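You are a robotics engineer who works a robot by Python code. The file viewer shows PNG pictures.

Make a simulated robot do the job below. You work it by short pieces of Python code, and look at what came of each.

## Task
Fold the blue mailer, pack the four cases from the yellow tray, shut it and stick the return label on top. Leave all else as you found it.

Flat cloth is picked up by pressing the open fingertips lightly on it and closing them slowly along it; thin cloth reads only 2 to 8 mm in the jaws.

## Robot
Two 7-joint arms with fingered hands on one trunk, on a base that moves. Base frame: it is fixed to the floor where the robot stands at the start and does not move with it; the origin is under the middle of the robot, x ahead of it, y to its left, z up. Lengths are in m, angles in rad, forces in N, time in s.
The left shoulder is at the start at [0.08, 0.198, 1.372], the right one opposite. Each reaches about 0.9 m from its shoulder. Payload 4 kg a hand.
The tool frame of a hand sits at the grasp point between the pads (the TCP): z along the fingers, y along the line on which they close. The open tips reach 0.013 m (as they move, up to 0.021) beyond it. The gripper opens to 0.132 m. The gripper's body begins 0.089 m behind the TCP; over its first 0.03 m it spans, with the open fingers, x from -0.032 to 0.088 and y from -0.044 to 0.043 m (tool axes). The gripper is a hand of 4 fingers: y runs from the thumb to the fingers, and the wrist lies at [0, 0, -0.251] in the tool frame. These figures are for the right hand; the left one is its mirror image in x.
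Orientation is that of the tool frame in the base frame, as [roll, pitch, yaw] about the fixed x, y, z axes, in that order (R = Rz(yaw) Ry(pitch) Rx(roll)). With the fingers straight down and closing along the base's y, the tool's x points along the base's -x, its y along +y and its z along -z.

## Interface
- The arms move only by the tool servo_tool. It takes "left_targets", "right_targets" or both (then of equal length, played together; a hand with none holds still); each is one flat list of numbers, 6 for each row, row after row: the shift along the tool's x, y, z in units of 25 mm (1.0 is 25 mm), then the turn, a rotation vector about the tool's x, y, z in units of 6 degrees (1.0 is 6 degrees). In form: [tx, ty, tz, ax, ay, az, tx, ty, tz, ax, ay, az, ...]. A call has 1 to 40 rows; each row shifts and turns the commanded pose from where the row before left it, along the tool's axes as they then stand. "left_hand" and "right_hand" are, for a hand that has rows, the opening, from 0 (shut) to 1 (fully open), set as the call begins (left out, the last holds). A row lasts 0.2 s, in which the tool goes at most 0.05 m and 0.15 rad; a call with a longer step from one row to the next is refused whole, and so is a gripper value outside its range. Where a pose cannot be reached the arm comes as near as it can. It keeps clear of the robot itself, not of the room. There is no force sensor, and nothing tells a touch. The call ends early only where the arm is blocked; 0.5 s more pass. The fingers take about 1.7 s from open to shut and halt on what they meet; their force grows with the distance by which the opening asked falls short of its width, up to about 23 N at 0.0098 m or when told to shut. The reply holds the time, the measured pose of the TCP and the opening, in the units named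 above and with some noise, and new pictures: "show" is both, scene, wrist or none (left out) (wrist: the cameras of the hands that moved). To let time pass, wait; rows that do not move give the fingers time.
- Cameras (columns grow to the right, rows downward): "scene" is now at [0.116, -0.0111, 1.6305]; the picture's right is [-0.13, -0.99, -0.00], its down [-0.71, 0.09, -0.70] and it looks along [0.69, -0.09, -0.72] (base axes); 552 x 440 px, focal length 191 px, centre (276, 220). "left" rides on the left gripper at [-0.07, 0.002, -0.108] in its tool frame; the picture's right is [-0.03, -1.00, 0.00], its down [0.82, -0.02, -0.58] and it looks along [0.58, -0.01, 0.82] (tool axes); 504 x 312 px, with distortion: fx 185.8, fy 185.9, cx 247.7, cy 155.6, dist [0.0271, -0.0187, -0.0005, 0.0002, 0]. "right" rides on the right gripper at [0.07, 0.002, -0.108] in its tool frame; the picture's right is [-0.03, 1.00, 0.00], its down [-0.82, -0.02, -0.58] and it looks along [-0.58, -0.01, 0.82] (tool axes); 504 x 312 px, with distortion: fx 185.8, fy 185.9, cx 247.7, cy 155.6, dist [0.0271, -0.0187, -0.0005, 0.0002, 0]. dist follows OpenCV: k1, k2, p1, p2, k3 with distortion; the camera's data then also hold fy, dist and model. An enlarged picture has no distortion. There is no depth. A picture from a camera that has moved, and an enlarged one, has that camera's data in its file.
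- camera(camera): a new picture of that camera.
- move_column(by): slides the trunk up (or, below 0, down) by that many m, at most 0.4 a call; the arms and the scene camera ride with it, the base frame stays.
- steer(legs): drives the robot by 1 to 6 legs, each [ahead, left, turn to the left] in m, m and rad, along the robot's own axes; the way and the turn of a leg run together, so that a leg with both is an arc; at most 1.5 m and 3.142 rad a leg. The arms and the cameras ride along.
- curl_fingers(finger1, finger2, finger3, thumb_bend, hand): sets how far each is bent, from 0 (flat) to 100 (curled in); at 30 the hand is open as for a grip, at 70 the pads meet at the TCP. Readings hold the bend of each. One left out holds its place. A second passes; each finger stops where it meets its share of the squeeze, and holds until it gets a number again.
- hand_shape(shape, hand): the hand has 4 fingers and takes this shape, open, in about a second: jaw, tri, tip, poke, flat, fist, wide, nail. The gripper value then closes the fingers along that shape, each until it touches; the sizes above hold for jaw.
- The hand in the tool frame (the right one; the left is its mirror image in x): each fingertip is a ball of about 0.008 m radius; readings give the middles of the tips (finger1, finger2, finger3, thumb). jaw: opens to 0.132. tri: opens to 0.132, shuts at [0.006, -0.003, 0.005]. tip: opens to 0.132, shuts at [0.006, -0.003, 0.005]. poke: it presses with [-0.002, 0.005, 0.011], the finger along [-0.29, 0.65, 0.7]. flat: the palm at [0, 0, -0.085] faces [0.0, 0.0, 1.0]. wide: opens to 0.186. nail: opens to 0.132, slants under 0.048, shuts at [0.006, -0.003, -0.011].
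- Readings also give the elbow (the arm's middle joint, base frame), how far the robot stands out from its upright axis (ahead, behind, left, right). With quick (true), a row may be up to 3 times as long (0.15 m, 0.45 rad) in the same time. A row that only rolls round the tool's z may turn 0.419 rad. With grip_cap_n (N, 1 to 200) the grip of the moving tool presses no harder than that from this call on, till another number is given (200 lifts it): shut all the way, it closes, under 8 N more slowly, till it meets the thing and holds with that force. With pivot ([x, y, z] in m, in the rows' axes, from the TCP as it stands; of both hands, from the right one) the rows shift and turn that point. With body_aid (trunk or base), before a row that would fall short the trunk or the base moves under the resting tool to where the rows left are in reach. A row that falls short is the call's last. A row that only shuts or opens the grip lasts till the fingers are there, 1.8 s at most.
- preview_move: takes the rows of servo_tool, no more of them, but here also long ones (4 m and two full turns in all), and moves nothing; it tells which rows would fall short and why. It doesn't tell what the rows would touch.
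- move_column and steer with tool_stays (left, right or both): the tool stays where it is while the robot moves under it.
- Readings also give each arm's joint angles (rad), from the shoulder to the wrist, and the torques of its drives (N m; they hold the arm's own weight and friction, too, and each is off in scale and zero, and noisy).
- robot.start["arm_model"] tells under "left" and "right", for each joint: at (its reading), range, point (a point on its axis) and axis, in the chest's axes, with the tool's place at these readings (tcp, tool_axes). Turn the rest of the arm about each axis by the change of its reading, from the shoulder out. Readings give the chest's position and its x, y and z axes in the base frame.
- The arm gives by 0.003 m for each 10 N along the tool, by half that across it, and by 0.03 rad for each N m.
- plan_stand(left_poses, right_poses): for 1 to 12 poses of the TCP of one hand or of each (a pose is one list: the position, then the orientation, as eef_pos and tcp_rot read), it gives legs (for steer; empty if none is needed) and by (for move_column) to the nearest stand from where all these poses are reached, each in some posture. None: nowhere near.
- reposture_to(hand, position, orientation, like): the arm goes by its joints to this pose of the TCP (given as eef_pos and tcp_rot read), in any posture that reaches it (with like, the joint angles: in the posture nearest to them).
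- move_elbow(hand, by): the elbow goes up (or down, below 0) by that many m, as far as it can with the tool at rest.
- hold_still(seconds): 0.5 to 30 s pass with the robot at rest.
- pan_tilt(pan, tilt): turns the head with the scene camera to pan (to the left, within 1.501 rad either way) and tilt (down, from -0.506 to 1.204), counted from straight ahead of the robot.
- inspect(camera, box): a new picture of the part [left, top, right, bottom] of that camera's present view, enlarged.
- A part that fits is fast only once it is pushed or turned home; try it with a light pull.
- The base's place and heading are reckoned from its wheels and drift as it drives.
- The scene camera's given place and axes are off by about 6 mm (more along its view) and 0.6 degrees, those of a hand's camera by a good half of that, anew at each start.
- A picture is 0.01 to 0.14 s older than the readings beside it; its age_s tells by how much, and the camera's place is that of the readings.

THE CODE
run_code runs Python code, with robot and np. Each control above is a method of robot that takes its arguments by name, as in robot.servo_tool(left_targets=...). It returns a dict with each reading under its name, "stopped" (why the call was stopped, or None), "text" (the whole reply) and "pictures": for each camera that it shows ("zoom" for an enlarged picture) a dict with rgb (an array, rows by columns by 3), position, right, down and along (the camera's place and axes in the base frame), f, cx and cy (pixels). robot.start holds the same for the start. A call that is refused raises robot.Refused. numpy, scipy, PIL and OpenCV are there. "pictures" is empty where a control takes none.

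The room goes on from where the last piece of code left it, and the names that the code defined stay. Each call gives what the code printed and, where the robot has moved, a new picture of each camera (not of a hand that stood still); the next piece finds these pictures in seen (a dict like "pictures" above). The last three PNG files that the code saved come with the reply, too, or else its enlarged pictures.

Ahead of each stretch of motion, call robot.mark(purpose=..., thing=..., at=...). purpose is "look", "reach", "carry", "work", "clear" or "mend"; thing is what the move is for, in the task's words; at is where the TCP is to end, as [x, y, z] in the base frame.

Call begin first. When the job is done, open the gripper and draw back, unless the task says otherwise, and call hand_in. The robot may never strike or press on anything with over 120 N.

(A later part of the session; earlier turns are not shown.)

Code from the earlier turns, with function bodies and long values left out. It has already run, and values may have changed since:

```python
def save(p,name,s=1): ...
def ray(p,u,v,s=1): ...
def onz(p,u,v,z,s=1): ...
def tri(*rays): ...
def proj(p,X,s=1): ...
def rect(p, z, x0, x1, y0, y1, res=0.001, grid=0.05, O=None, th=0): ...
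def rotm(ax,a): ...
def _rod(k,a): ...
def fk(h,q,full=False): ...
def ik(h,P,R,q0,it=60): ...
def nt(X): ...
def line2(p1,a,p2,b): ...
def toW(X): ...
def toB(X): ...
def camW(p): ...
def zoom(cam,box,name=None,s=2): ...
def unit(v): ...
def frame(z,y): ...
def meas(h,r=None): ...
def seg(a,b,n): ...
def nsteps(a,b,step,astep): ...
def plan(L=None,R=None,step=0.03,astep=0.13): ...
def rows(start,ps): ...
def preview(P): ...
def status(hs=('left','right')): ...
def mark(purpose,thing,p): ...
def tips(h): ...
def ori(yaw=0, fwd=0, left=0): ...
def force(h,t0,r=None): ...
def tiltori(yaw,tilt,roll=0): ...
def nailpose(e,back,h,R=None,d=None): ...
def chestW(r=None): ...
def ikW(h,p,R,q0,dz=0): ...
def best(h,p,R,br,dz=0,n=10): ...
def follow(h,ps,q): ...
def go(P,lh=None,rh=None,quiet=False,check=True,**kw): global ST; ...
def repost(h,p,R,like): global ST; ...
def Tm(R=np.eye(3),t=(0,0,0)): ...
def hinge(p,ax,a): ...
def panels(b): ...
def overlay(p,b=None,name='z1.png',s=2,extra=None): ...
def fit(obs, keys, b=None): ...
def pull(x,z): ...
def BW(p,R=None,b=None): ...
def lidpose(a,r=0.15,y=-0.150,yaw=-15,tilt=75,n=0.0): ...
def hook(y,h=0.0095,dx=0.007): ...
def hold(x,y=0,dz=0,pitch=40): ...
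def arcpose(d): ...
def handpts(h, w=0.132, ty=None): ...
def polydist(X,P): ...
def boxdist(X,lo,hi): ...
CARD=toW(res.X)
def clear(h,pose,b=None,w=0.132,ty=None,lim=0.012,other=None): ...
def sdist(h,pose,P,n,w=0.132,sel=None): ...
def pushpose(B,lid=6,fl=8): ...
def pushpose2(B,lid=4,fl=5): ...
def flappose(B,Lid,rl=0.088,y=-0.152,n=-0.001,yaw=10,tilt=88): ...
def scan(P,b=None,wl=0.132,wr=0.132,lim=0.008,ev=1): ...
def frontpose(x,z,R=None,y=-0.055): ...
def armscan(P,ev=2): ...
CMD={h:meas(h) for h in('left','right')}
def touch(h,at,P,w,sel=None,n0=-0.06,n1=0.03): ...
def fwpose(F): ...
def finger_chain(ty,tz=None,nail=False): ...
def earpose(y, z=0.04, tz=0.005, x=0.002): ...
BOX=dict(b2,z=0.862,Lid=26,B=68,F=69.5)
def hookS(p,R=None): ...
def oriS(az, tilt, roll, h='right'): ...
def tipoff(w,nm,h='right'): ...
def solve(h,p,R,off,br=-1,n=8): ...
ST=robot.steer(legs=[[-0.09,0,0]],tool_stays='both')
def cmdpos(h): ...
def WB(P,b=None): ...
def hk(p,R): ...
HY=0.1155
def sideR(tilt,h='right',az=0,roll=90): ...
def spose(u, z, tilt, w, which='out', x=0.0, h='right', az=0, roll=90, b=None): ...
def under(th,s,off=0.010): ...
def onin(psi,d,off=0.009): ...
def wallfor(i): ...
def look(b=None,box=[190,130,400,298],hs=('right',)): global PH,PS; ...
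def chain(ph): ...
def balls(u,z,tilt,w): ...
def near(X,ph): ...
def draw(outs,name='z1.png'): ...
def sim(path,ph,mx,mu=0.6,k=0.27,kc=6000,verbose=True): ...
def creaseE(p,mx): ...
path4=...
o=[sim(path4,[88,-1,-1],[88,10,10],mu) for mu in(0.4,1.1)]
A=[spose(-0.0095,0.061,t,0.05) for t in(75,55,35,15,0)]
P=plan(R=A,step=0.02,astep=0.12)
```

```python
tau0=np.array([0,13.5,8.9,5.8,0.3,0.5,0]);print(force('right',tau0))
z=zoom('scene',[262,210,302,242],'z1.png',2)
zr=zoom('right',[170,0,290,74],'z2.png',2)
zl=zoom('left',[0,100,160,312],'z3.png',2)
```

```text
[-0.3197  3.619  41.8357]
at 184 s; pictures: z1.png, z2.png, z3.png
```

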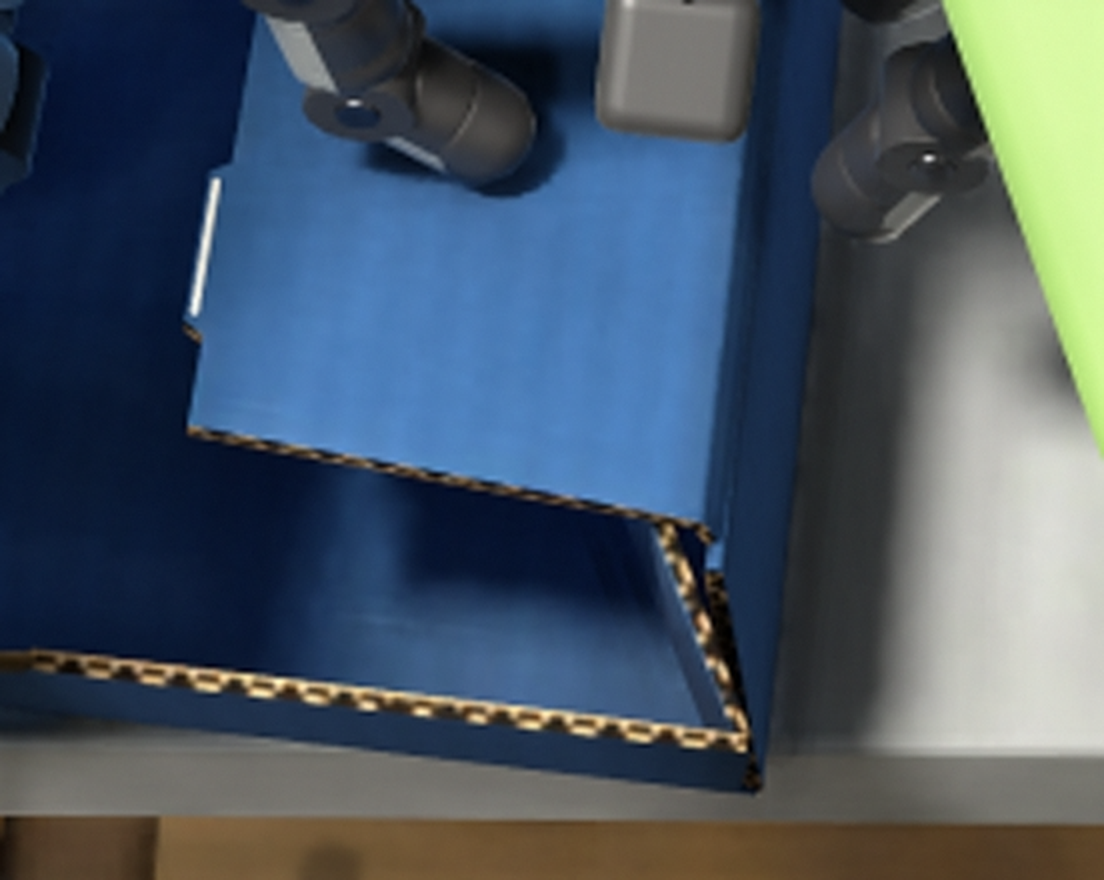

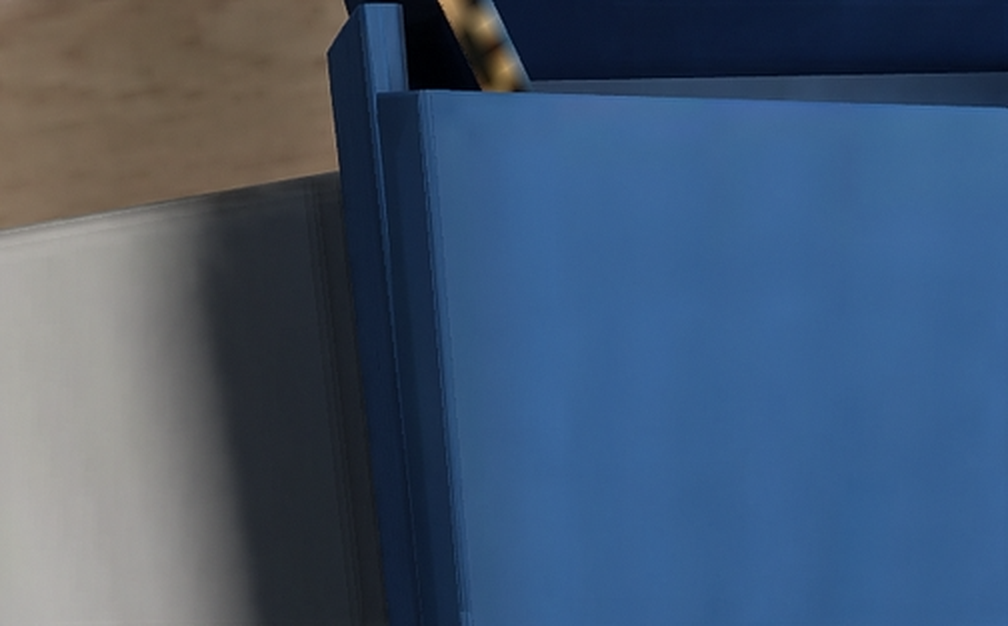

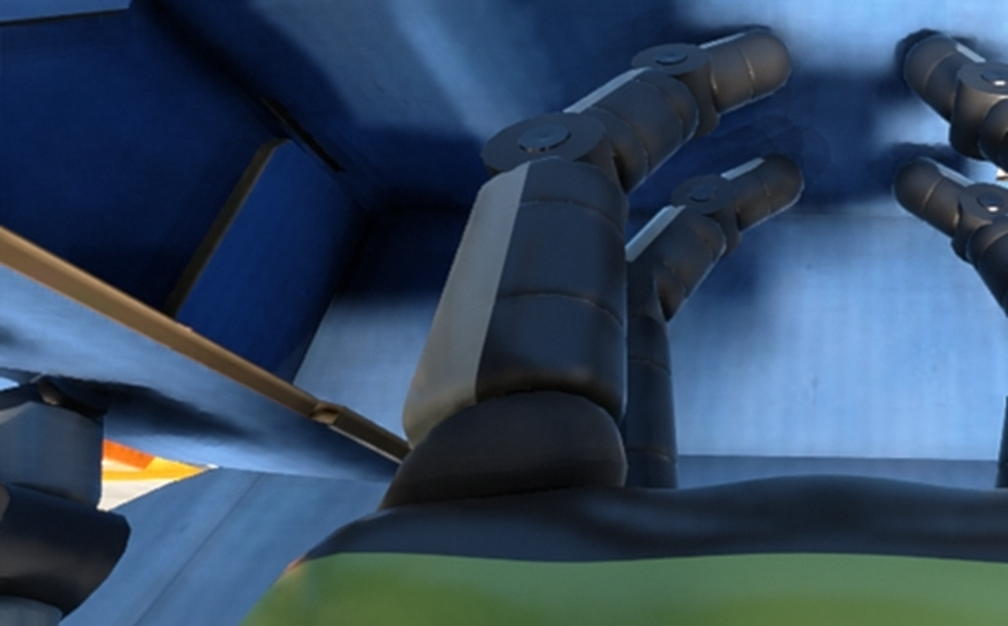

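```python
p,R=CMD['right'];mark('mend','right side wall of the blue mailer',p+[0,0.003,0.019])
go(plan(R=[(p+[0.0005,0.003,0.019],R)],step=0.01));print(force('right',tau0));print(WB(tips('right')).round(4)+[0,HY,0])
import linecache
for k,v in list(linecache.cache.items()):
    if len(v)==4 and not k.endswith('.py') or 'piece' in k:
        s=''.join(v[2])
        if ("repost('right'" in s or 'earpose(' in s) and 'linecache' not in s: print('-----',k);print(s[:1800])
```

```text
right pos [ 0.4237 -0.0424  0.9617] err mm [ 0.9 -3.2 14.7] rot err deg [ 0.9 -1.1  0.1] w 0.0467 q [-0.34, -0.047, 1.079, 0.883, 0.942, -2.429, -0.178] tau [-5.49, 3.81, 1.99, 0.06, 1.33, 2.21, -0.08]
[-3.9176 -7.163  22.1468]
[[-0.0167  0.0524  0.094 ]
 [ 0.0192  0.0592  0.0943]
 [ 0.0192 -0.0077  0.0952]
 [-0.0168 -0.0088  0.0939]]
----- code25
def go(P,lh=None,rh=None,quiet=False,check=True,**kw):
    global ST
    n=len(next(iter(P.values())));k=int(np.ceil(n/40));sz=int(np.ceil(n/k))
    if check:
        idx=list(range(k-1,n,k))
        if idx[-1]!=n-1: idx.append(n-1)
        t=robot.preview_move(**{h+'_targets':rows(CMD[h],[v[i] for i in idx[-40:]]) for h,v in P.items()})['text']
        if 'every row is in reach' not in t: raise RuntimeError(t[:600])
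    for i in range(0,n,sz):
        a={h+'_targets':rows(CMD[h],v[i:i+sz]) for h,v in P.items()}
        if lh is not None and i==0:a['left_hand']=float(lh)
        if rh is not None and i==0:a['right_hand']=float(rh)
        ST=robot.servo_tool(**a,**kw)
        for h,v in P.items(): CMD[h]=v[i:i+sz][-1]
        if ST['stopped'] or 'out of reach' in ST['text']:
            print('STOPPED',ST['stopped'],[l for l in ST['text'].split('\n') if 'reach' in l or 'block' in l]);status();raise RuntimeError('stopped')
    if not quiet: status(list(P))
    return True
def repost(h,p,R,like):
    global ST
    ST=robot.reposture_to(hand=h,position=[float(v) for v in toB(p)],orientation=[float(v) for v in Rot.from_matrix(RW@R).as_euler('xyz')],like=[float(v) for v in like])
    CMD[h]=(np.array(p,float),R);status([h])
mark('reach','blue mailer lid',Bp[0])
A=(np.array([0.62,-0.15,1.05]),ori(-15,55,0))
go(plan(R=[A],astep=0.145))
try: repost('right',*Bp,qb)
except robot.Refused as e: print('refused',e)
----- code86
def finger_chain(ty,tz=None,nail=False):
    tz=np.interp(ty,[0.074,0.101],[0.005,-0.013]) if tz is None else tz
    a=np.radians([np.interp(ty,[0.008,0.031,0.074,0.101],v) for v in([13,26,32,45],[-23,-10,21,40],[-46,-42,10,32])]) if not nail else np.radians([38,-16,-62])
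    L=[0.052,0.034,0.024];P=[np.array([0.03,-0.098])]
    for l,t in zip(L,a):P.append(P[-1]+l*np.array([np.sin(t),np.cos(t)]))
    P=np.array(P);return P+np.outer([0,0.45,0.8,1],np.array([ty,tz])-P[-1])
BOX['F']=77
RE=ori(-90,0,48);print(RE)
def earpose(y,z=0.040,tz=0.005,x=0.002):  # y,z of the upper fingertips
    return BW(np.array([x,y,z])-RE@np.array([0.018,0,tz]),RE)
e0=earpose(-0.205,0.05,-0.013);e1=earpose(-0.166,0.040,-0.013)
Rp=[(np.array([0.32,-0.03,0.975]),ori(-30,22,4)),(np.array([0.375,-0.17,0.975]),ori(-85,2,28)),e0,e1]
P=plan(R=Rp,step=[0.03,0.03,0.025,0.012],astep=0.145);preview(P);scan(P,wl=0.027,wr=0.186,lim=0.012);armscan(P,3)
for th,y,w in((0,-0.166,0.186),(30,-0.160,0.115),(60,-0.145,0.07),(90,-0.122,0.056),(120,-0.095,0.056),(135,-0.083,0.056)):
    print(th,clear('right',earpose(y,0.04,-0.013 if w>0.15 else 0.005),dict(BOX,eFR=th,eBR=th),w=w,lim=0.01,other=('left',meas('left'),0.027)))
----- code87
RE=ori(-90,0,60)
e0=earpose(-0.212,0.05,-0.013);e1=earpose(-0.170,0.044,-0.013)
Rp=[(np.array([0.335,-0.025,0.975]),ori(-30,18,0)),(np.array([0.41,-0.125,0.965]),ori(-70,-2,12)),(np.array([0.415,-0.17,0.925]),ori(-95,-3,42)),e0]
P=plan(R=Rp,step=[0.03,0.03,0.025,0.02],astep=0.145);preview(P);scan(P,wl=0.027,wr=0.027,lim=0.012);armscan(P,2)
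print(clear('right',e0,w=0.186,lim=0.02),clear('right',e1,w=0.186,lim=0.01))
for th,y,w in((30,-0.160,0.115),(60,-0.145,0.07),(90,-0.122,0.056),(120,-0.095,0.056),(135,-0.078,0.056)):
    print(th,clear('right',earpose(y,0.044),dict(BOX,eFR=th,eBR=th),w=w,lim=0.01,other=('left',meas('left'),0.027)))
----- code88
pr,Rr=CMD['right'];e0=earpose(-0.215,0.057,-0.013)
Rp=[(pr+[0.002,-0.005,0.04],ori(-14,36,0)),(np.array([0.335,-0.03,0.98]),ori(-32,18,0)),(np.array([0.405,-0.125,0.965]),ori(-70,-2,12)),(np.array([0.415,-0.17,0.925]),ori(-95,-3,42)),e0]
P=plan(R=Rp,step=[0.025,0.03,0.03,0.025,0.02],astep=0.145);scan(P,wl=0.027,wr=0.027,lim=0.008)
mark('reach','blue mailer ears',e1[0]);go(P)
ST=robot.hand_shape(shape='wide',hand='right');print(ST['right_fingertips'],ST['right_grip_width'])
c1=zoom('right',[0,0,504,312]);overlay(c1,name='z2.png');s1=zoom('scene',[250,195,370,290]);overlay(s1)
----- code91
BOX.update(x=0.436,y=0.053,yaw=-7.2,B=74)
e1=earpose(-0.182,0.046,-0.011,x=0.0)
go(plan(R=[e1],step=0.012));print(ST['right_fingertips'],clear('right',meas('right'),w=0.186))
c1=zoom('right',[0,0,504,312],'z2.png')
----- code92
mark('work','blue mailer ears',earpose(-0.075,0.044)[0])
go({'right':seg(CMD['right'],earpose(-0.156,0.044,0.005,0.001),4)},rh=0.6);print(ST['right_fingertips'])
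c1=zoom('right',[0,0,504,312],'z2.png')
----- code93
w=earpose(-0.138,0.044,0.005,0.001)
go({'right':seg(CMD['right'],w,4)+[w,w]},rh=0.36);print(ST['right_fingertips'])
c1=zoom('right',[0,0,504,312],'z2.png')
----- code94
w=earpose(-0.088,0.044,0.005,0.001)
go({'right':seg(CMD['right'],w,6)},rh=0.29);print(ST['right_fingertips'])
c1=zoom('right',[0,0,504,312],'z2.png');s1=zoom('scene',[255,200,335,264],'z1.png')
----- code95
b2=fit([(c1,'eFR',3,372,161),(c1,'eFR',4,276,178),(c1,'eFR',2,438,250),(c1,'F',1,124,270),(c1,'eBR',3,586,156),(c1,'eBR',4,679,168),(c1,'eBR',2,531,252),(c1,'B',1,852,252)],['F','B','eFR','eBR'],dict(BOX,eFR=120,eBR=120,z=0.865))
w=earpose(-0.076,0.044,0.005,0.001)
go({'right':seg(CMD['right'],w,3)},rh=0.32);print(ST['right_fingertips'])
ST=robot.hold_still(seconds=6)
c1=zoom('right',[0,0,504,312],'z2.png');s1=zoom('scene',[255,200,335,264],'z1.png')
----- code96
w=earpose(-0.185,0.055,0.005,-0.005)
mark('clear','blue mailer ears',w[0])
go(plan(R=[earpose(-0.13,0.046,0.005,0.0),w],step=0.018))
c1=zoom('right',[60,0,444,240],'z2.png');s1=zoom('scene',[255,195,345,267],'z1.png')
at 184 s; pictures: scene, right, left
```

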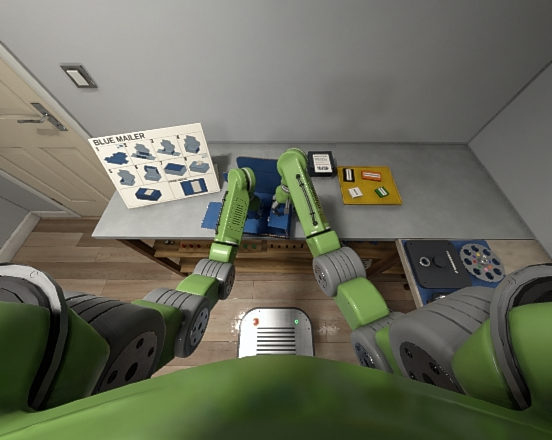

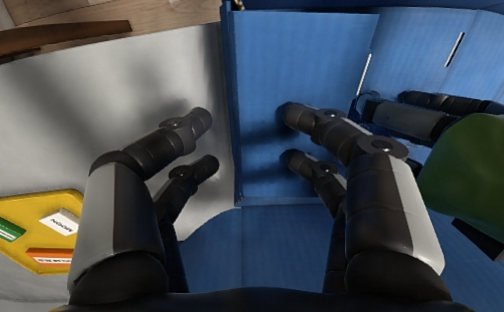

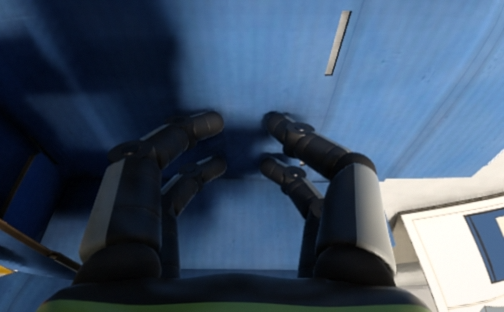

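```python
REL=oriS(0,60,0,'left')
def earL(y,z=0.044,tz=0.005,x=0.0,R=None):
    R=REL if R is None else R;return BW(np.array([x,y,z])-R@np.array([-0.018,0,tz]),R)
BN=dict(BOX,oR=100,sR=40,iR=40,eFR=112,eBR=112)
print('CARD',CARD.round(3))
for y,w,tz in((0.215,0.186,-0.013),(0.182,0.186,-0.011),(0.138,0.067,0.005),(0.076,0.056,0.005)):
    ps=earL(y,0.046,tz);s=solve('left',*ps,np.zeros(3));print(y,ps[0].round(3),clear('left',ps,BN,w=w,lim=0.03,other=('right',meas('right'),0.047)),None if s is None else (round(s[0],2),s[1].round(2)))
def jpath(h,qa,qb,n=16):
    ps=[];A=[]
    for f in np.linspace(0,1,n):
        p,R,pts,_=fk(h,qa+(qb-qa)*f,True);ps.append((p+chestW(),R));A.append(pts+chestW())
    X=np.array([p for p,_ in ps]);d=X[-1]-X[0];t=np.clip((X-X[0])@d/max(d@d,1e-9),0,1)
    return ps,np.linalg.norm(X-X[0]-np.outer(t,d),axis=1).max(),min(X[0,2],X[-1,2])-X[:,2].min(),np.array(A)
q0=np.array(ST['left_joint angles']);up=(CMD['left'][0]+[-0.005,0.0,0.11],ori(175,10))
qu,e=follow('left',seg(CMD['left'],up,4),q0)
res=[]
for Ap in([0.42,0.25,1.05],[0.45,0.22,1.10],[0.38,0.30,1.02],[0.42,0.30,1.12]):
  for fwd in(30,45,60):
    for lf in(0,20):
      for yw in(180,225):
        A=(np.array(Ap),ori(yw,fwd,lf));qa,e=follow('left',seg(up,A,6),qu)
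        if e>1e-3: continue
        for Bp,RB in(([0.44,0.27,1.0],oriS(25,55,0,'left')),([0.42,0.29,1.02],oriS(45,60,0,'left')),([0.46,0.27,0.96],oriS(0,60,0,'left'))):
            key=tuple(Bp)
            if key not in globals().setdefault('_qb',{}): _qb[key]=solve('left',np.array(Bp),RB,np.zeros(3))
            if _qb[key] is None: continue
            qb=_qb[key][1];ps,dev,sink,Aa=jpath('left',qa,qb)
            if dev<0.2 and sink<0.05:
                m={}
                for w in ps:
                    for k,v in clear('left',w,BN,w=0.027,lim=0.05).items(): m[k]=min(m.get(k,99),v[1])
                res.append((min(list(m.values())+[50]),Ap,fwd,lf,yw,Bp,round(dev,3),qa.round(2),qb.round(2),m))
res.sort(key=lambda t:-t[0]);print(len(res))
for r in res[:12]:print(r)
```

```text
CARD [[0.492 0.683 0.866]
 [0.59  0.273 0.866]
 [0.735 0.307 1.129]
 [0.637 0.717 1.129]]
0.215 [0.46  0.26  0.886] {'eFL': ('thtip', 25), 'eBL': ('f1tip', 25), 'iL': ('f31', 20), 'table': ('f2tip', 9), 'card': ('f2tip', 22)} None
0.182 [0.456 0.229 0.887] {'eFL': ('th2', -2), 'eBL': ('f12', -3), 'oL': ('f3tip', 23), 'sL': ('f32', 24), 'iL': ('f21', 20), 'table': ('f2tip', 10)} None
0.138 [0.452 0.199 0.895] {'eFL': ('f31', 17), 'eBL': ('f21', 18), 'oL': ('f2tip', 6), 'sL': ('f31', 19), 'iL': ('f21', 22), 'table': ('f2tip', 9)} (0.44, array([ 0.42,  0.75, -0.02,  0.54,  1.77, -2.36,  0.34]))
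0.076 [0.445 0.138 0.895] {'floor': ('f2tip', 6), 'F': ('f31', 20), 'B': ('f21', 20), 'eFL': ('f31', 20), 'eBL': ('f21', 20), 'oL': ('f32', 13), 'table': ('f2tip', 9)} (0.55, array([ 0.31,  0.45,  0.33,  0.58,  1.79, -2.3 ,  0.43]))
0
at 184 s; pictures: none, as the robot has not moved
```

```python
DZ=np.array([0,0,-0.10])
for y,w,tz in((0.215,0.186,-0.013),(0.182,0.186,-0.011),(0.076,0.056,0.005)):
    ps=earL(y,0.046,tz);s=solve('left',*ps,DZ);print(y,None if s is None else (round(s[0],2),s[1].round(2),s[2].round(2)))
q,e=ikW('right',CMD['right'][0]-DZ,CMD['right'][1],np.array(ST['right_joint angles']));print('right',q.round(2),e)
ps=spose(-0.009,0.03,0,0.01);q,e=ikW('right',ps[0]-DZ,ps[1],q);print('right low',q.round(2),e)
def fol(h,ps,q,off): return follow(h,[(p-off,R) for p,R in ps],q)
qu,e=fol('left',seg(CMD['left'],up,4),q0,DZ);print(qu.round(2),e)
Bs=[([0.44,0.27,1.0],oriS(25,55,0,'left')),([0.46,0.27,1.02],oriS(45,60,0,'left')),([0.46,0.27,0.96],oriS(0,60,0,'left')),([0.47,0.27,1.05],oriS(60,70,0,'left')),([0.47,0.25,1.05],oriS(30,70,0,'left'))]
qB=[solve('left',np.array(p),R,DZ) for p,R in Bs];print([None if s is None else s[1].round(2).tolist() for s in qB])
res=[]
for Ap in([0.42,0.25,1.05],[0.47,0.22,1.10],[0.38,0.30,1.02],[0.42,0.30,1.15]):
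  for fwd in(45,60,80):
    for lf in(0,20):
      for yw in(135,180,225):
        A=(np.array(Ap),ori(yw,fwd,lf));qa,e=fol('left',seg(up,A,6),qu,DZ)
        if e>1e-3: continue
        for (Bp,RB),s in zip(Bs,qB):
            if s is None: continue
            ps,dev,sink,Aa=jpath('left',qa,s[1]);X=np.array([p for p,_ in ps])+DZ
            res.append((round(dev,3),round(sink,3),Ap,fwd,lf,yw,Bp,qa.round(2).tolist(),X.min(0).round(2).tolist(),X.max(0).round(2).tolist()))
res.sort(key=lambda t:t[0]);print(len(res))
for r in res[:14]:print(r)
```

```text
0.215 (0.14, array([ 0.51,  0.71,  0.48,  0.17,  1.94, -2.61,  0.54]), array([0.08, 0.25, 1.24]))
0.182 (0.14, array([ 0.46,  0.55,  0.68,  0.17,  1.95, -2.59,  0.58]), array([0.07, 0.24, 1.22]))
0.076 (0.27, array([ 0.31,  0.21,  0.99,  0.31,  1.94, -2.47,  0.68]), array([0.02, 0.21, 1.2 ]))
right [-0.35 -0.    1.36  0.66  1.18 -2.73  0.08] 2.7058521081375274e-06
right low [-0.3  -0.05  1.18  0.86  1.09 -2.63 -0.06] 7.222865312258485e-05
[-0.21  0.03  1.17  1.03  1.81  2.86  0.38] 1.1426988148515147e-05
[[0.62, -0.04, 1.09, 0.98, 2.1, -2.57, 1.33], [0.62, -0.05, 0.73, 1.55, 1.83, -2.2, 1.42], [0.55, 0.49, 0.97, 0.08, 2.12, -2.72, 0.83], [0.6, -0.2, 0.69, 1.77, 1.57, -1.78, 1.35], [0.61, -0.03, 1.01, 1.05, 2.1, -2.26, 1.22]]
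240
(np.float64(0.199), np.float64(0.0), [0.47, 0.22, 1.1], 80, 20, 135, [0.46, 0.27, 0.96], [0.03, -0.42, 0.57, 2.2, 2.8, 1.11, 0.16], [0.46, 0.19, 0.96], [0.6, 0.3, 1.25])
(np.float64(0.207), np.float64(0.0), [0.47, 0.22, 1.1], 80, 20, 180, [0.46, 0.27, 0.96], [0.03, -0.27, 0.34, 2.34, 2.78, 1.18, 0.92], [0.46, 0.2, 0.96], [0.6, 0.31, 1.26])
(np.float64(0.211), np.float64(0.0), [0.47, 0.22, 1.1], 80, 20, 225, [0.46, 0.27, 0.96], [0.03, -0.17, 0.17, 2.43, 2.77, 1.21, 1.69], [0.46, 0.2, 0.96], [0.61, 0.31, 1.26])
(np.float64(0.228), np.float64(0.0), [0.47, 0.22, 1.1], 80, 20, 135, [0.47, 0.25, 1.05], [0.03, -0.42, 0.57, 2.2, 2.8, 1.11, 0.16], [0.47, 0.2, 1.05], [0.49, 0.31, 1.32])
(np.float64(0.229), np.float64(0.0), [0.47, 0.22, 1.1], 80, 20, 135, [0.44, 0.27, 1.0], [0.03, -0.42, 0.57, 2.2, 2.8, 1.11, 0.16], [0.44, 0.17, 1.0], [0.49, 0.31, 1.33])
(np.float64(0.231), np.float64(0.0), [0.47, 0.22, 1.1], 80, 20, 180, [0.47, 0.25, 1.05], [0.03, -0.27, 0.34, 2.34, 2.78, 1.18, 0.92], [0.47, 0.2, 1.05], [0.5, 0.32, 1.32])
(np.float64(0.232), np.float64(0.0), [0.47, 0.22, 1.1], 80, 20, 180, [0.44, 0.27, 1.0], [0.03, -0.27, 0.34, 2.34, 2.78, 1.18, 0.92], [0.44, 0.18, 1.0], [0.49, 0.31, 1.33])
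(np.float64(0.232), np.float64(0.0), [0.47, 0.22, 1.1], 80, 20, 225, [0.44, 0.27, 1.0], [0.03, -0.17, 0.17, 2.43, 2.77, 1.21, 1.69], [0.44, 0.18, 1.0], [0.49, 0.31, 1.33])
(np.float64(0.232), np.float64(0.0), [0.47, 0.22, 1.1], 80, 20, 225, [0.47, 0.25, 1.05], [0.03, -0.17, 0.17, 2.43, 2.77, 1.21, 1.69], [0.47, 0.2, 1.05], [0.5, 0.32, 1.32])
(np.float64(0.237), np.float64(0.0), [0.47, 0.22, 1.1], 80, 20, 135, [0.47, 0.27, 1.05], [0.03, -0.42, 0.57, 2.2, 2.8, 1.11, 0.16], [0.43, 0.21, 1.05], [0.48, 0.32, 1.32])
(np.float64(0.24), np.float64(0.0), [0.47, 0.22, 1.1], 80, 20, 135, [0.46, 0.27, 1.02], [0.03, -0.42, 0.57, 2.2, 2.8, 1.11, 0.16], [0.44, 0.18, 1.02], [0.48, 0.31, 1.33])
(np.float64(0.241), np.float64(0.0), [0.47, 0.22, 1.1], 80, 20, 180, [0.47, 0.27, 1.05], [0.03, -0.27, 0.34, 2.34, 2.78, 1.18, 0.92], [0.42, 0.21, 1.05], [0.48, 0.33, 1.33])
(np.float64(0.243), np.float64(0.0), [0.47, 0.22, 1.1], 80, 20, 180, [0.46, 0.27, 1.02], [0.03, -0.27, 0.34, 2.34, 2.78, 1.18, 0.92], [0.44, 0.19, 1.02], [0.48, 0.32, 1.34])
(np.float64(0.243), np.float64(0.0), [0.47, 0.22, 1.1], 80, 20, 225, [0.47, 0.27, 1.05], [0.03, -0.17, 0.17, 2.43, 2.77, 1.21, 1.69], [0.42, 0.21, 1.05], [0.48, 0.33, 1.33])
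at 184 s; pictures: none, as the robot has not moved
```

```python
Z0=np.zeros(3)
up=(CMD['left'][0]+[-0.008,0.012,0.115],ori(172,14))
qu,e=follow('left',seg(CMD['left'],up,4),q0);print(qu.round(2),e)
Bs=[(p,oriS(az,t,0,'left')) for p in([0.47,0.27,1.08],[0.46,0.28,1.02]) for az,t in((45,60),(60,65),(75,70),(60,80))]
qB=[solve('left',np.array(p),R,Z0) for p,R in Bs];print([None if s is None else s[1].round(2).tolist() for s in qB])
res=[]
for Ap in([0.44,0.22,1.05],[0.47,0.24,1.08],[0.47,0.27,1.12]):
  for fwd in(50,65,80):
    for lf in(0,20):
      for yw in(135,180,225):
        A=(np.array(Ap),ori(yw,fwd,lf));qa,e=follow('left',seg(up,A,6),qu)
        if e>1e-3: continue
        for n_,((Bp,RB),s) in enumerate(zip(Bs,qB)):
            if s is None: continue
            ps,dev,sink,Aa=jpath('left',qa,s[1]);X=np.array([p for p,_ in ps])
            res.append((round(float(dev),3),round(float(sink),3),Ap,fwd,lf,yw,n_,qa.round(2).tolist(),X.min(0).round(2).tolist(),X.max(0).round(2).tolist()))
res.sort(key=lambda t:t[0]);print(len(res))
for r in res[:10]:print(r)
for r in [r for r in res if r[3]<80][:6]:print(r)
```

```text
[-0.19  0.13  0.47  1.59  2.06  2.56  0.57] 1.6945064260005172e-05
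[[0.6, -0.04, 0.64, 1.52, 1.74, -2.09, 1.27], [0.58, -0.22, 0.6, 1.73, 1.48, -1.73, 1.22], [0.48, -0.38, 0.55, 1.9, 1.16, -1.31, 1.22], [0.63, -0.24, 0.47, 1.71, 1.68, -1.49, 0.89], [0.64, -0.06, 0.53, 1.48, 1.7, -2.01, 1.07], [0.62, -0.24, 0.5, 1.68, 1.49, -1.64, 1.02], [0.53, -0.39, 0.45, 1.83, 1.23, -1.2, 0.99], [0.67, -0.23, 0.38, 1.61, 1.74, -1.48, 0.69]]
224
(0.111, 0.0, [0.44, 0.22, 1.05], 80, 20, 135, 7, [0.03, -1.15, 1.26, 1.44, 2.86, 0.17, 0.63], [0.44, 0.22, 1.02], [0.47, 0.28, 1.15])
(0.112, 0.0, [0.44, 0.22, 1.05], 80, 20, 135, 6, [0.03, -1.15, 1.26, 1.44, 2.86, 0.17, 0.63], [0.44, 0.22, 1.02], [0.47, 0.28, 1.16])
(0.125, 0.0, [0.44, 0.22, 1.05], 80, 20, 135, 3, [0.03, -1.15, 1.26, 1.44, 2.86, 0.17, 0.63], [0.44, 0.22, 1.05], [0.47, 0.27, 1.2])
(0.142, 0.0, [0.44, 0.22, 1.05], 80, 20, 135, 5, [0.03, -1.15, 1.26, 1.44, 2.86, 0.17, 0.63], [0.44, 0.2, 1.02], [0.47, 0.28, 1.19])
(0.145, 0.0, [0.44, 0.22, 1.05], 80, 20, 135, 2, [0.03, -1.15, 1.26, 1.44, 2.86, 0.17, 0.63], [0.44, 0.19, 1.05], [0.47, 0.27, 1.21])
(0.162, 0.0, [0.44, 0.22, 1.05], 80, 20, 135, 4, [0.03, -1.15, 1.26, 1.44, 2.86, 0.17, 0.63], [0.44, 0.18, 1.02], [0.47, 0.28, 1.21])
(0.173, 0.0, [0.44, 0.22, 1.05], 80, 20, 135, 1, [0.03, -1.15, 1.26, 1.44, 2.86, 0.17, 0.63], [0.44, 0.18, 1.05], [0.47, 0.27, 1.23])
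(0.179, 0.0, [0.44, 0.22, 1.05], 65, 20, 135, 3, [-0.06, -0.4, 0.2, 2.25, 2.59, 1.08, 0.36], [0.44, 0.22, 1.05], [0.49, 0.31, 1.26])
(0.179, 0.0, [0.44, 0.22, 1.05], 65, 20, 180, 3, [-0.06, -0.35, 0.11, 2.3, 2.59, 1.09, 1.14], [0.44, 0.22, 1.05], [0.49, 0.32, 1.26])
(0.18, 0.0, [0.44, 0.22, 1.05], 65, 20, 225, 3, [-0.06, -0.31, 0.04, 2.34, 2.59, 1.1, 1.92], [0.44, 0.22, 1.05], [0.49, 0.32, 1.26])
(0.179, 0.0, [0.44, 0.22, 1.05], 65, 20, 135, 3, [-0.06, -0.4, 0.2, 2.25, 2.59, 1.08, 0.36], [0.44, 0.22, 1.05], [0.49, 0.31, 1.26])
(0.179, 0.0, [0.44, 0.22, 1.05], 65, 20, 180, 3, [-0.06, -0.35, 0.11, 2.3, 2.59, 1.09, 1.14], [0.44, 0.22, 1.05], [0.49, 0.32, 1.26])
(0.18, 0.0, [0.44, 0.22, 1.05], 65, 20, 225, 3, [-0.06, -0.31, 0.04, 2.34, 2.59, 1.1, 1.92], [0.44, 0.22, 1.05], [0.49, 0.32, 1.26])
(0.187, 0.0, [0.44, 0.22, 1.05], 65, 20, 135, 7, [-0.06, -0.4, 0.2, 2.25, 2.59, 1.08, 0.36], [0.44, 0.22, 1.02], [0.49, 0.32, 1.21])
(0.188, 0.0, [0.44, 0.22, 1.05], 65, 20, 180, 7, [-0.06, -0.35, 0.11, 2.3, 2.59, 1.09, 1.14], [0.44, 0.22, 1.02], [0.49, 0.32, 1.21])
(0.188, 0.0, [0.44, 0.22, 1.05], 65, 20, 225, 7, [-0.06, -0.31, 0.04, 2.34, 2.59, 1.1, 1.92], [0.44, 0.22, 1.02], [0.49, 0.33, 1.21])
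at 184 s; pictures: none, as the robot has not moved
```

```python
A=(np.array([0.45,0.23,1.06]),ori(175,70,20));Bp=(np.array([0.465,0.27,1.06]),oriS(58,80,0,'left'));qb=solve('left',*Bp,Z0)[1]
P=plan(L=[up,A],step=0.03,astep=0.14);preview(P);scan(P,b=BN,wl=0.027,wr=0.047,lim=0.012)
qa,e=follow('left',P['left'],q0);ps,dev,sink,_=jpath('left',qa,qb);print(qa.round(2),qb.round(2),dev,sink,[clear('left',w,BN,w=0.027,lim=0.04) for w in ps[::2]])
e0=earL(0.215,0.062,-0.013)
mark('reach','left ears of the blue mailer',earL(0.182,0.046,-0.011)[0])
go(P)
try: repost('left',*Bp,qb)
except robot.Refused as e: print('refused',e)
look(box=[170,130,380,298],hs=('left',))
```

```text
12 rows: every row is in reach
left fingertips at the last pose, as now bent (base frame): [[0.704, 0.142, 1.034], [0.718, 0.13, 1.065], [0.714, 0.168, 1.082], [0.699, 0.182, 1.053]]
[ 0.01 -0.35  0.09  2.29  2.74  0.93  1.01] [ 0.65 -0.23  0.44  1.66  1.73 -1.53  0.83] 0.1867010827212029 0.0 [{}, {}, {}, {}, {}, {}, {}, {}]
left pos [0.4518 0.2312 1.0588] err mm [ 1.8  1.2 -1.2] rot err deg [-0.2  0.2 -0.2] w 0.0266 q [0.01, -0.367, 0.119, 2.279, 2.745, 0.935, 1.009] tau [-0.93, 3.52, 6.29, 6.95, -0.12, -0.98, 0.14]
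left pos [0.4645 0.2704 1.059 ] err mm [-0.5  0.4 -1. ] rot err deg [-0.2  0.2  0.3] w 0.0267 q [0.654, -0.099, 0.15, 1.855, 1.726, -1.539, 0.866] tau [-0.76, 7.14, 8.29, 7.05, 0.97, 0.73, 0.17]
at 192 s; pictures: scene, right, left, z1.png, z2.png
```

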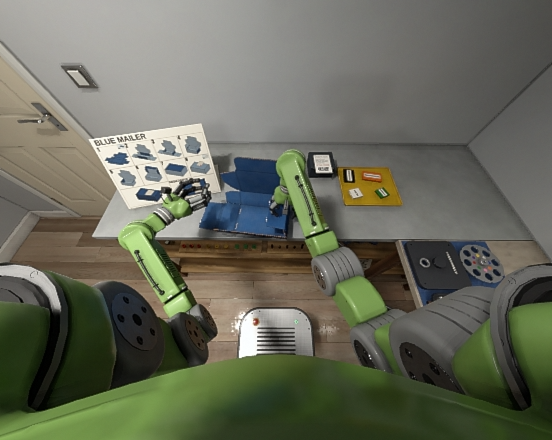

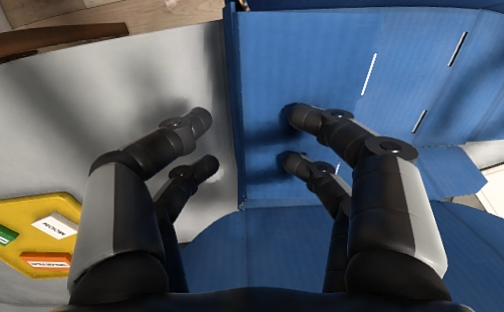

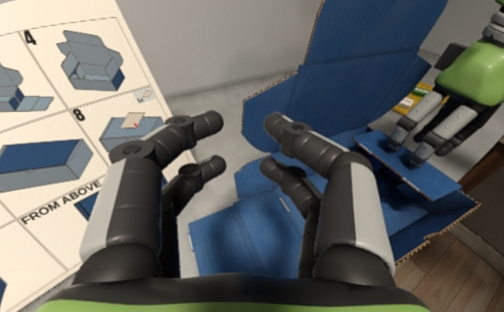

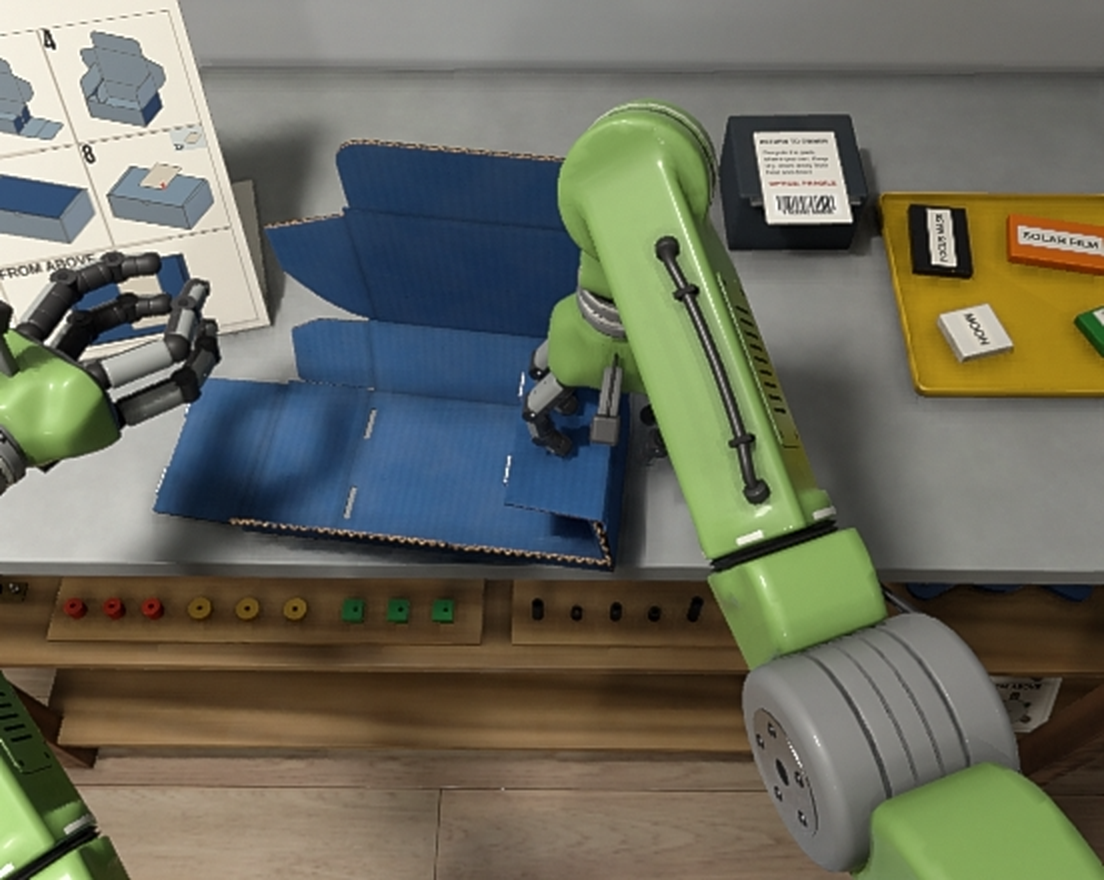

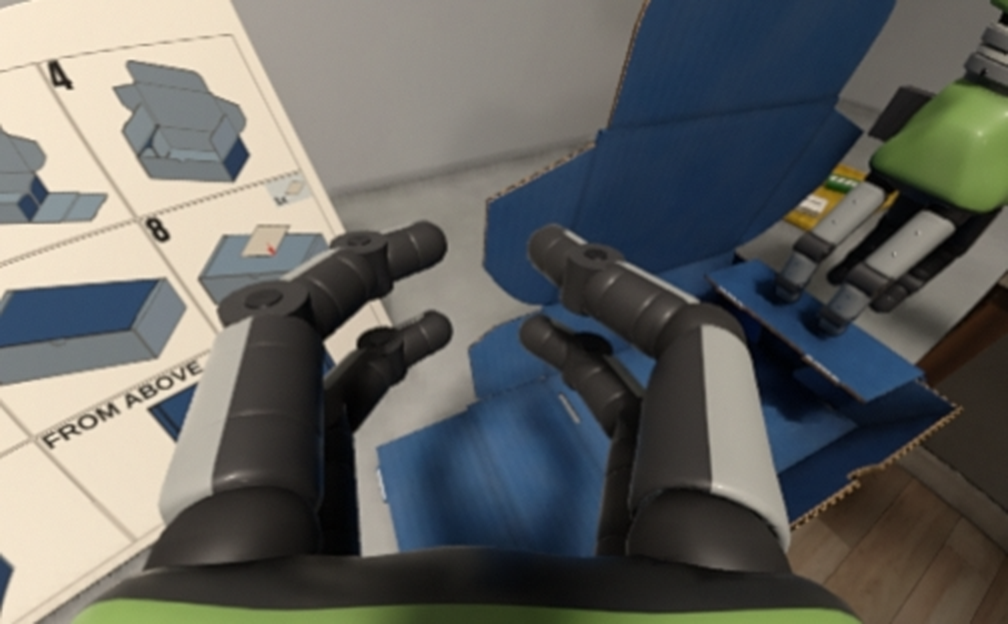

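```python
z=zoom('scene',[195,150,305,250],'z1.png',2)
obs=[(PS,'iL',1,154,511),(PS,'iL',2,204,379),(PS,'B',2,367,319),(PS,'eBL',3,292,328),(PS,'eBL',4,312,319),(PS,'eBL',2,300,380),(PS,'F',1,609,563),(PS,'eFL',3,231,521),(PS,'Lid',2,348,209),(PS,'fL',5,266,227),(PS,'oR',0,612,568)]
B2=fit(obs,['x','y','yaw','F','B','Lid'],BN);overlay(z,B2,'z2.png');overlay(PH['left'],B2,'z3.png')
```

```text
{'x': 0.4369, 'y': 0.0637, 'yaw': -7.1345, 'F': 68.8057, 'B': 69.0701, 'Lid': 25.9318} res mm [ 1.   0.2 -1.5  0.1  1.3  0.3 -0.1  1.9  5.7  0.7 -1.3 -3.2 -0.1 -0.8  0.4  1.1 -4.2 -0.7 -0.7 -0.7 -0.4  1.1]
at 192 s; pictures: z1.png, z2.png, z3.png
```

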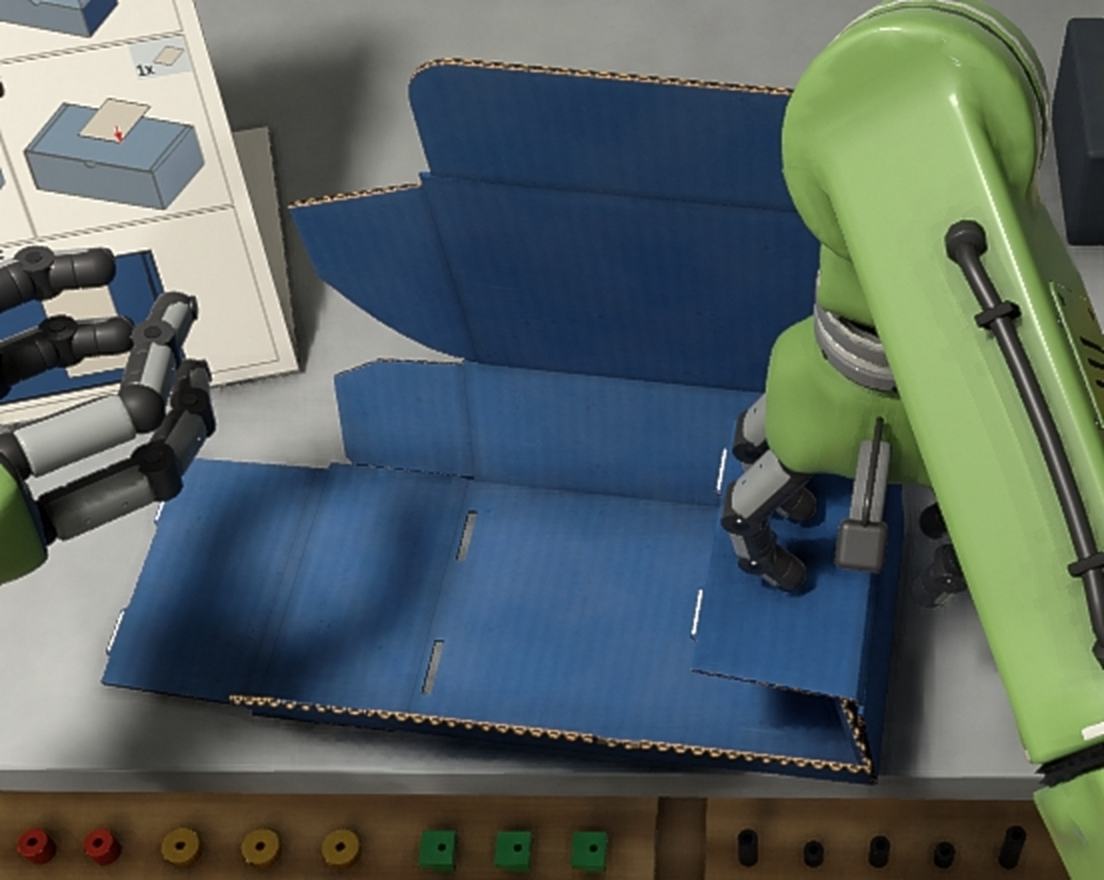

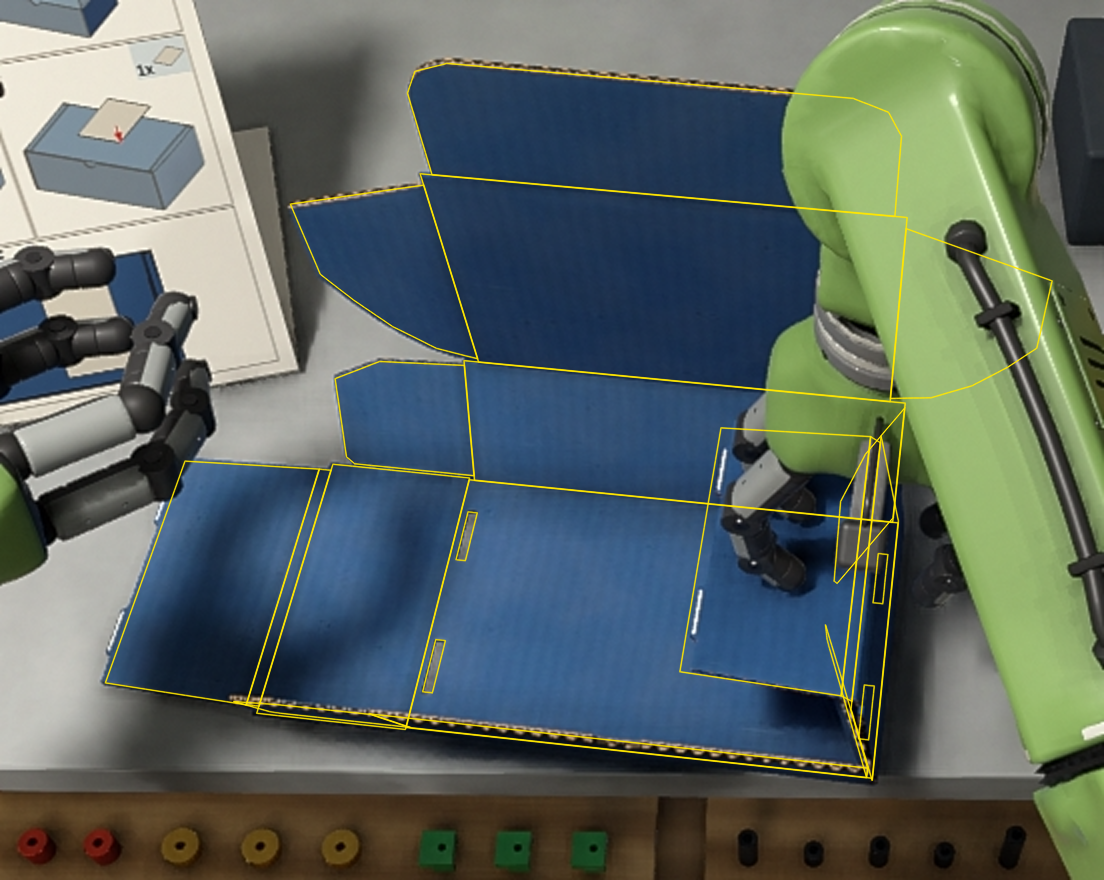

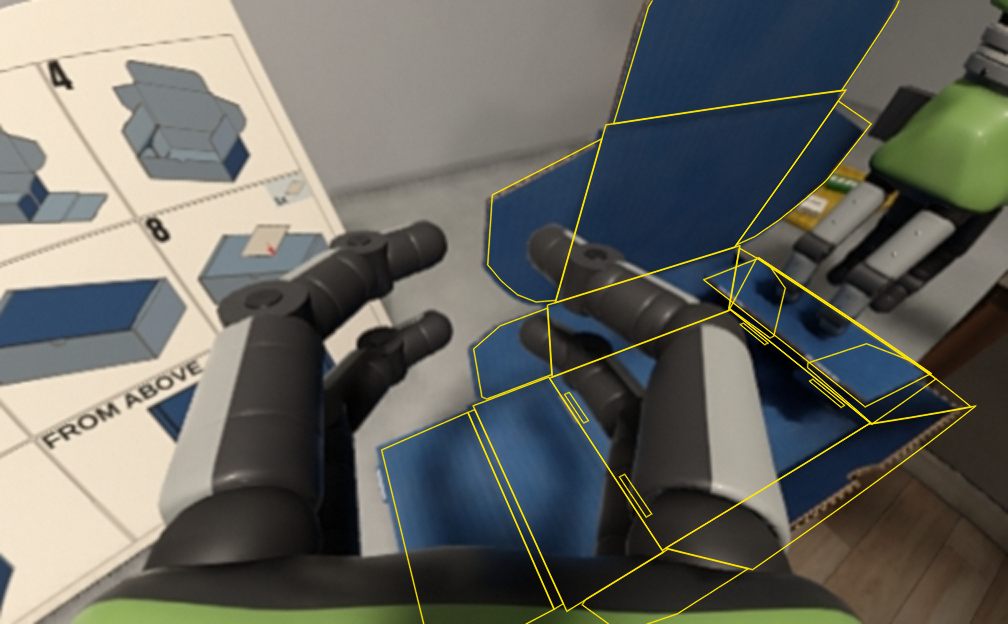

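```python
BOX.update({k:float(B2[k]) for k in('x','y','yaw','F','B','Lid')});BOX.update(oR=97,sR=40,iR=40,eFR=110,eBR=110)
DZ=np.array([0,0,-0.05])
c0=(CMD['left'][0]+DZ,CMD['left'][1])
m1=(np.array([0.452,0.275,0.945]),oriS(22,64,0,'left'))
e0=earL(0.208,0.058,-0.013);e1=earL(0.184,0.046,-0.011)
ps=seg(c0,m1,5)+seg(m1,e0,4)+seg(e0,e1,2)
q=np.array(ST['left_joint angles'])
for w in ps:
    q,e=ikW('left',w[0]-DZ,w[1],q);print(w[0].round(3),q.round(2),round(e,4),clear('left',w,w=0.186,lim=0.03))
print(clear('left',CMD['left'],w=0.186,lim=0.06),clear('left',c0,w=0.186,lim=0.06))
```

```text
[0.462 0.271 0.997] [ 0.67 -0.01  0.15  1.76  1.81 -1.73  0.89] 0.0 {}
[0.46  0.272 0.984] [ 0.68  0.07  0.14  1.66  1.89 -1.92  0.92] 0.0 {}
[0.457 0.273 0.971] [ 0.68  0.16  0.14  1.55  1.96 -2.09  0.95] 0.0 {'eFL': ('f3tip', 22)}
[0.455 0.274 0.958] [ 0.66  0.25  0.13  1.44  2.03 -2.26  0.98] 0.0 {'eFL': ('f3tip', 12)}
[0.452 0.275 0.945] [ 0.64  0.34  0.11  1.32  2.09 -2.43  1.01] 0.0 {'eFL': ('f3tip', 12)}
[0.455 0.273 0.933] [ 0.62  0.45  0.08  1.18  2.13 -2.54  0.97] 0.0 {'eFL': ('f3tip', 11)}
[0.457 0.271 0.921] [ 0.58  0.57  0.03  1.01  2.15 -2.64  0.91] 0.0001 {'eFL': ('f3tip', 16)}
[0.46 0.27 0.91] [ 0.55  0.73 -0.05  0.83  2.1  -2.68  0.79] 0.0002 {'eFL': ('thtip', 16)}
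[0.462 0.268 0.898] [ 0.51  0.99 -0.2   0.53  1.88 -2.56  0.45] 0.0001 {'eFL': ('thtip', 18), 'eBL': ('f1tip', 19), 'table': ('f2tip', 21), 'card': ('f2tip', 24)}
[0.461 0.257 0.892] [ 0.5   0.93 -0.19  0.6   1.9  -2.57  0.5 ] 0.0 {'eFL': ('thtip', 7), 'eBL': ('f1tip', 7), 'iL': ('f31', 25), 'table': ('f2tip', 15), 'card': ('f2tip', 25)}
[0.46  0.246 0.887] [ 0.48  0.89 -0.18  0.66  1.92 -2.57  0.53] 0.0 {'eFL': ('th2', -1), 'eBL': ('f12', -1), 'oL': ('f3tip', 24), 'sL': ('f22', 24), 'iL': ('f31', 20), 'table': ('f2tip', 10), 'card': ('f2tip', 28)}
{} {}
at 192 s; pictures: none, as the robot has not moved
```

```python
ST=robot.hand_shape(shape='wide',hand='left')
ST=robot.move_column(by=-0.05,tool_stays='right');print(ST['stopped'],chestW())
for h in('left','right'):
    c=cmdpos(h);print(h,c.round(4),meas(h)[0].round(4),CMD[h][0].round(4));CMD[h]=(c,CMD[h][1])
status()
p,R=CMD['right'];pm=meas('right')[0];HR=(np.array([p[0],p[1],pm[2]-0.012]),R)
P=plan(L=[m1,e0,e1],R=[HR],step=[0.025,0.02,0.012])
go(P);print(ST['left_fingertips'])
look(box=[195,160,305,248],hs=('left',))
```

```text
None [-0.086   0.0051  1.3214]
left [0.465  0.27   1.0101] [0.4664 0.2694 1.0105] [0.465 0.27  1.06 ]
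right [ 0.4208 -0.0386  0.9478] [ 0.4245 -0.0337  0.9601] [ 0.4228 -0.0391  0.947 ]
left pos [0.4664 0.2694 1.0105] err mm [ 1.4 -0.6  0.4] rot err deg [-0.2  0.2  0.1] w 0.1854 q [0.656, -0.082, 0.115, 1.878, 1.728, -1.541, 0.869] tau [-1.18, 7.25, 7.54, 6.67, 0.93, 0.75, 0.11]
right pos [ 0.4245 -0.0337  0.9601] err mm [ 3.6  4.9 12.3] rot err deg [ 1.4 -0.5 -0.5] w 0.0483 q [-0.347, -0.03, 1.183, 0.84, 1.089, -2.606, -0.019] tau [0.01, 3.13, 2.0, 0.03, -0.63, -1.2, -0.27]
left pos [0.4604 0.2442 0.8863] err mm [ 0.8 -1.5 -0.6] rot err deg [ 0.1 -0.1  0. ] w 0.1854 q [0.49, 0.867, -0.155, 0.66, 1.929, -2.583, 0.538] tau [-0.29, 18.92, 10.32, 5.52, 0.81, 0.49, 0.12]
right pos [ 0.4243 -0.0333  0.96  ] err mm [ 3.5  5.3 11.9] rot err deg [ 1.  -0.8 -0.4] w 0.0484 q [-0.351, -0.037, 1.189, 0.846, 1.086, -2.606, -0.017] tau [-0.52, 2.41, 2.45, 0.56, -0.46, -1.03, -0.25]
[[-0.0182, 0.1018, -0.0127], [0.0186, 0.1016, -0.0123], [0.0183, -0.1018, -0.0114], [-0.0186, -0.1018, -0.0139]]
at 198 s; pictures: scene, left, z1.png, z2.png
```

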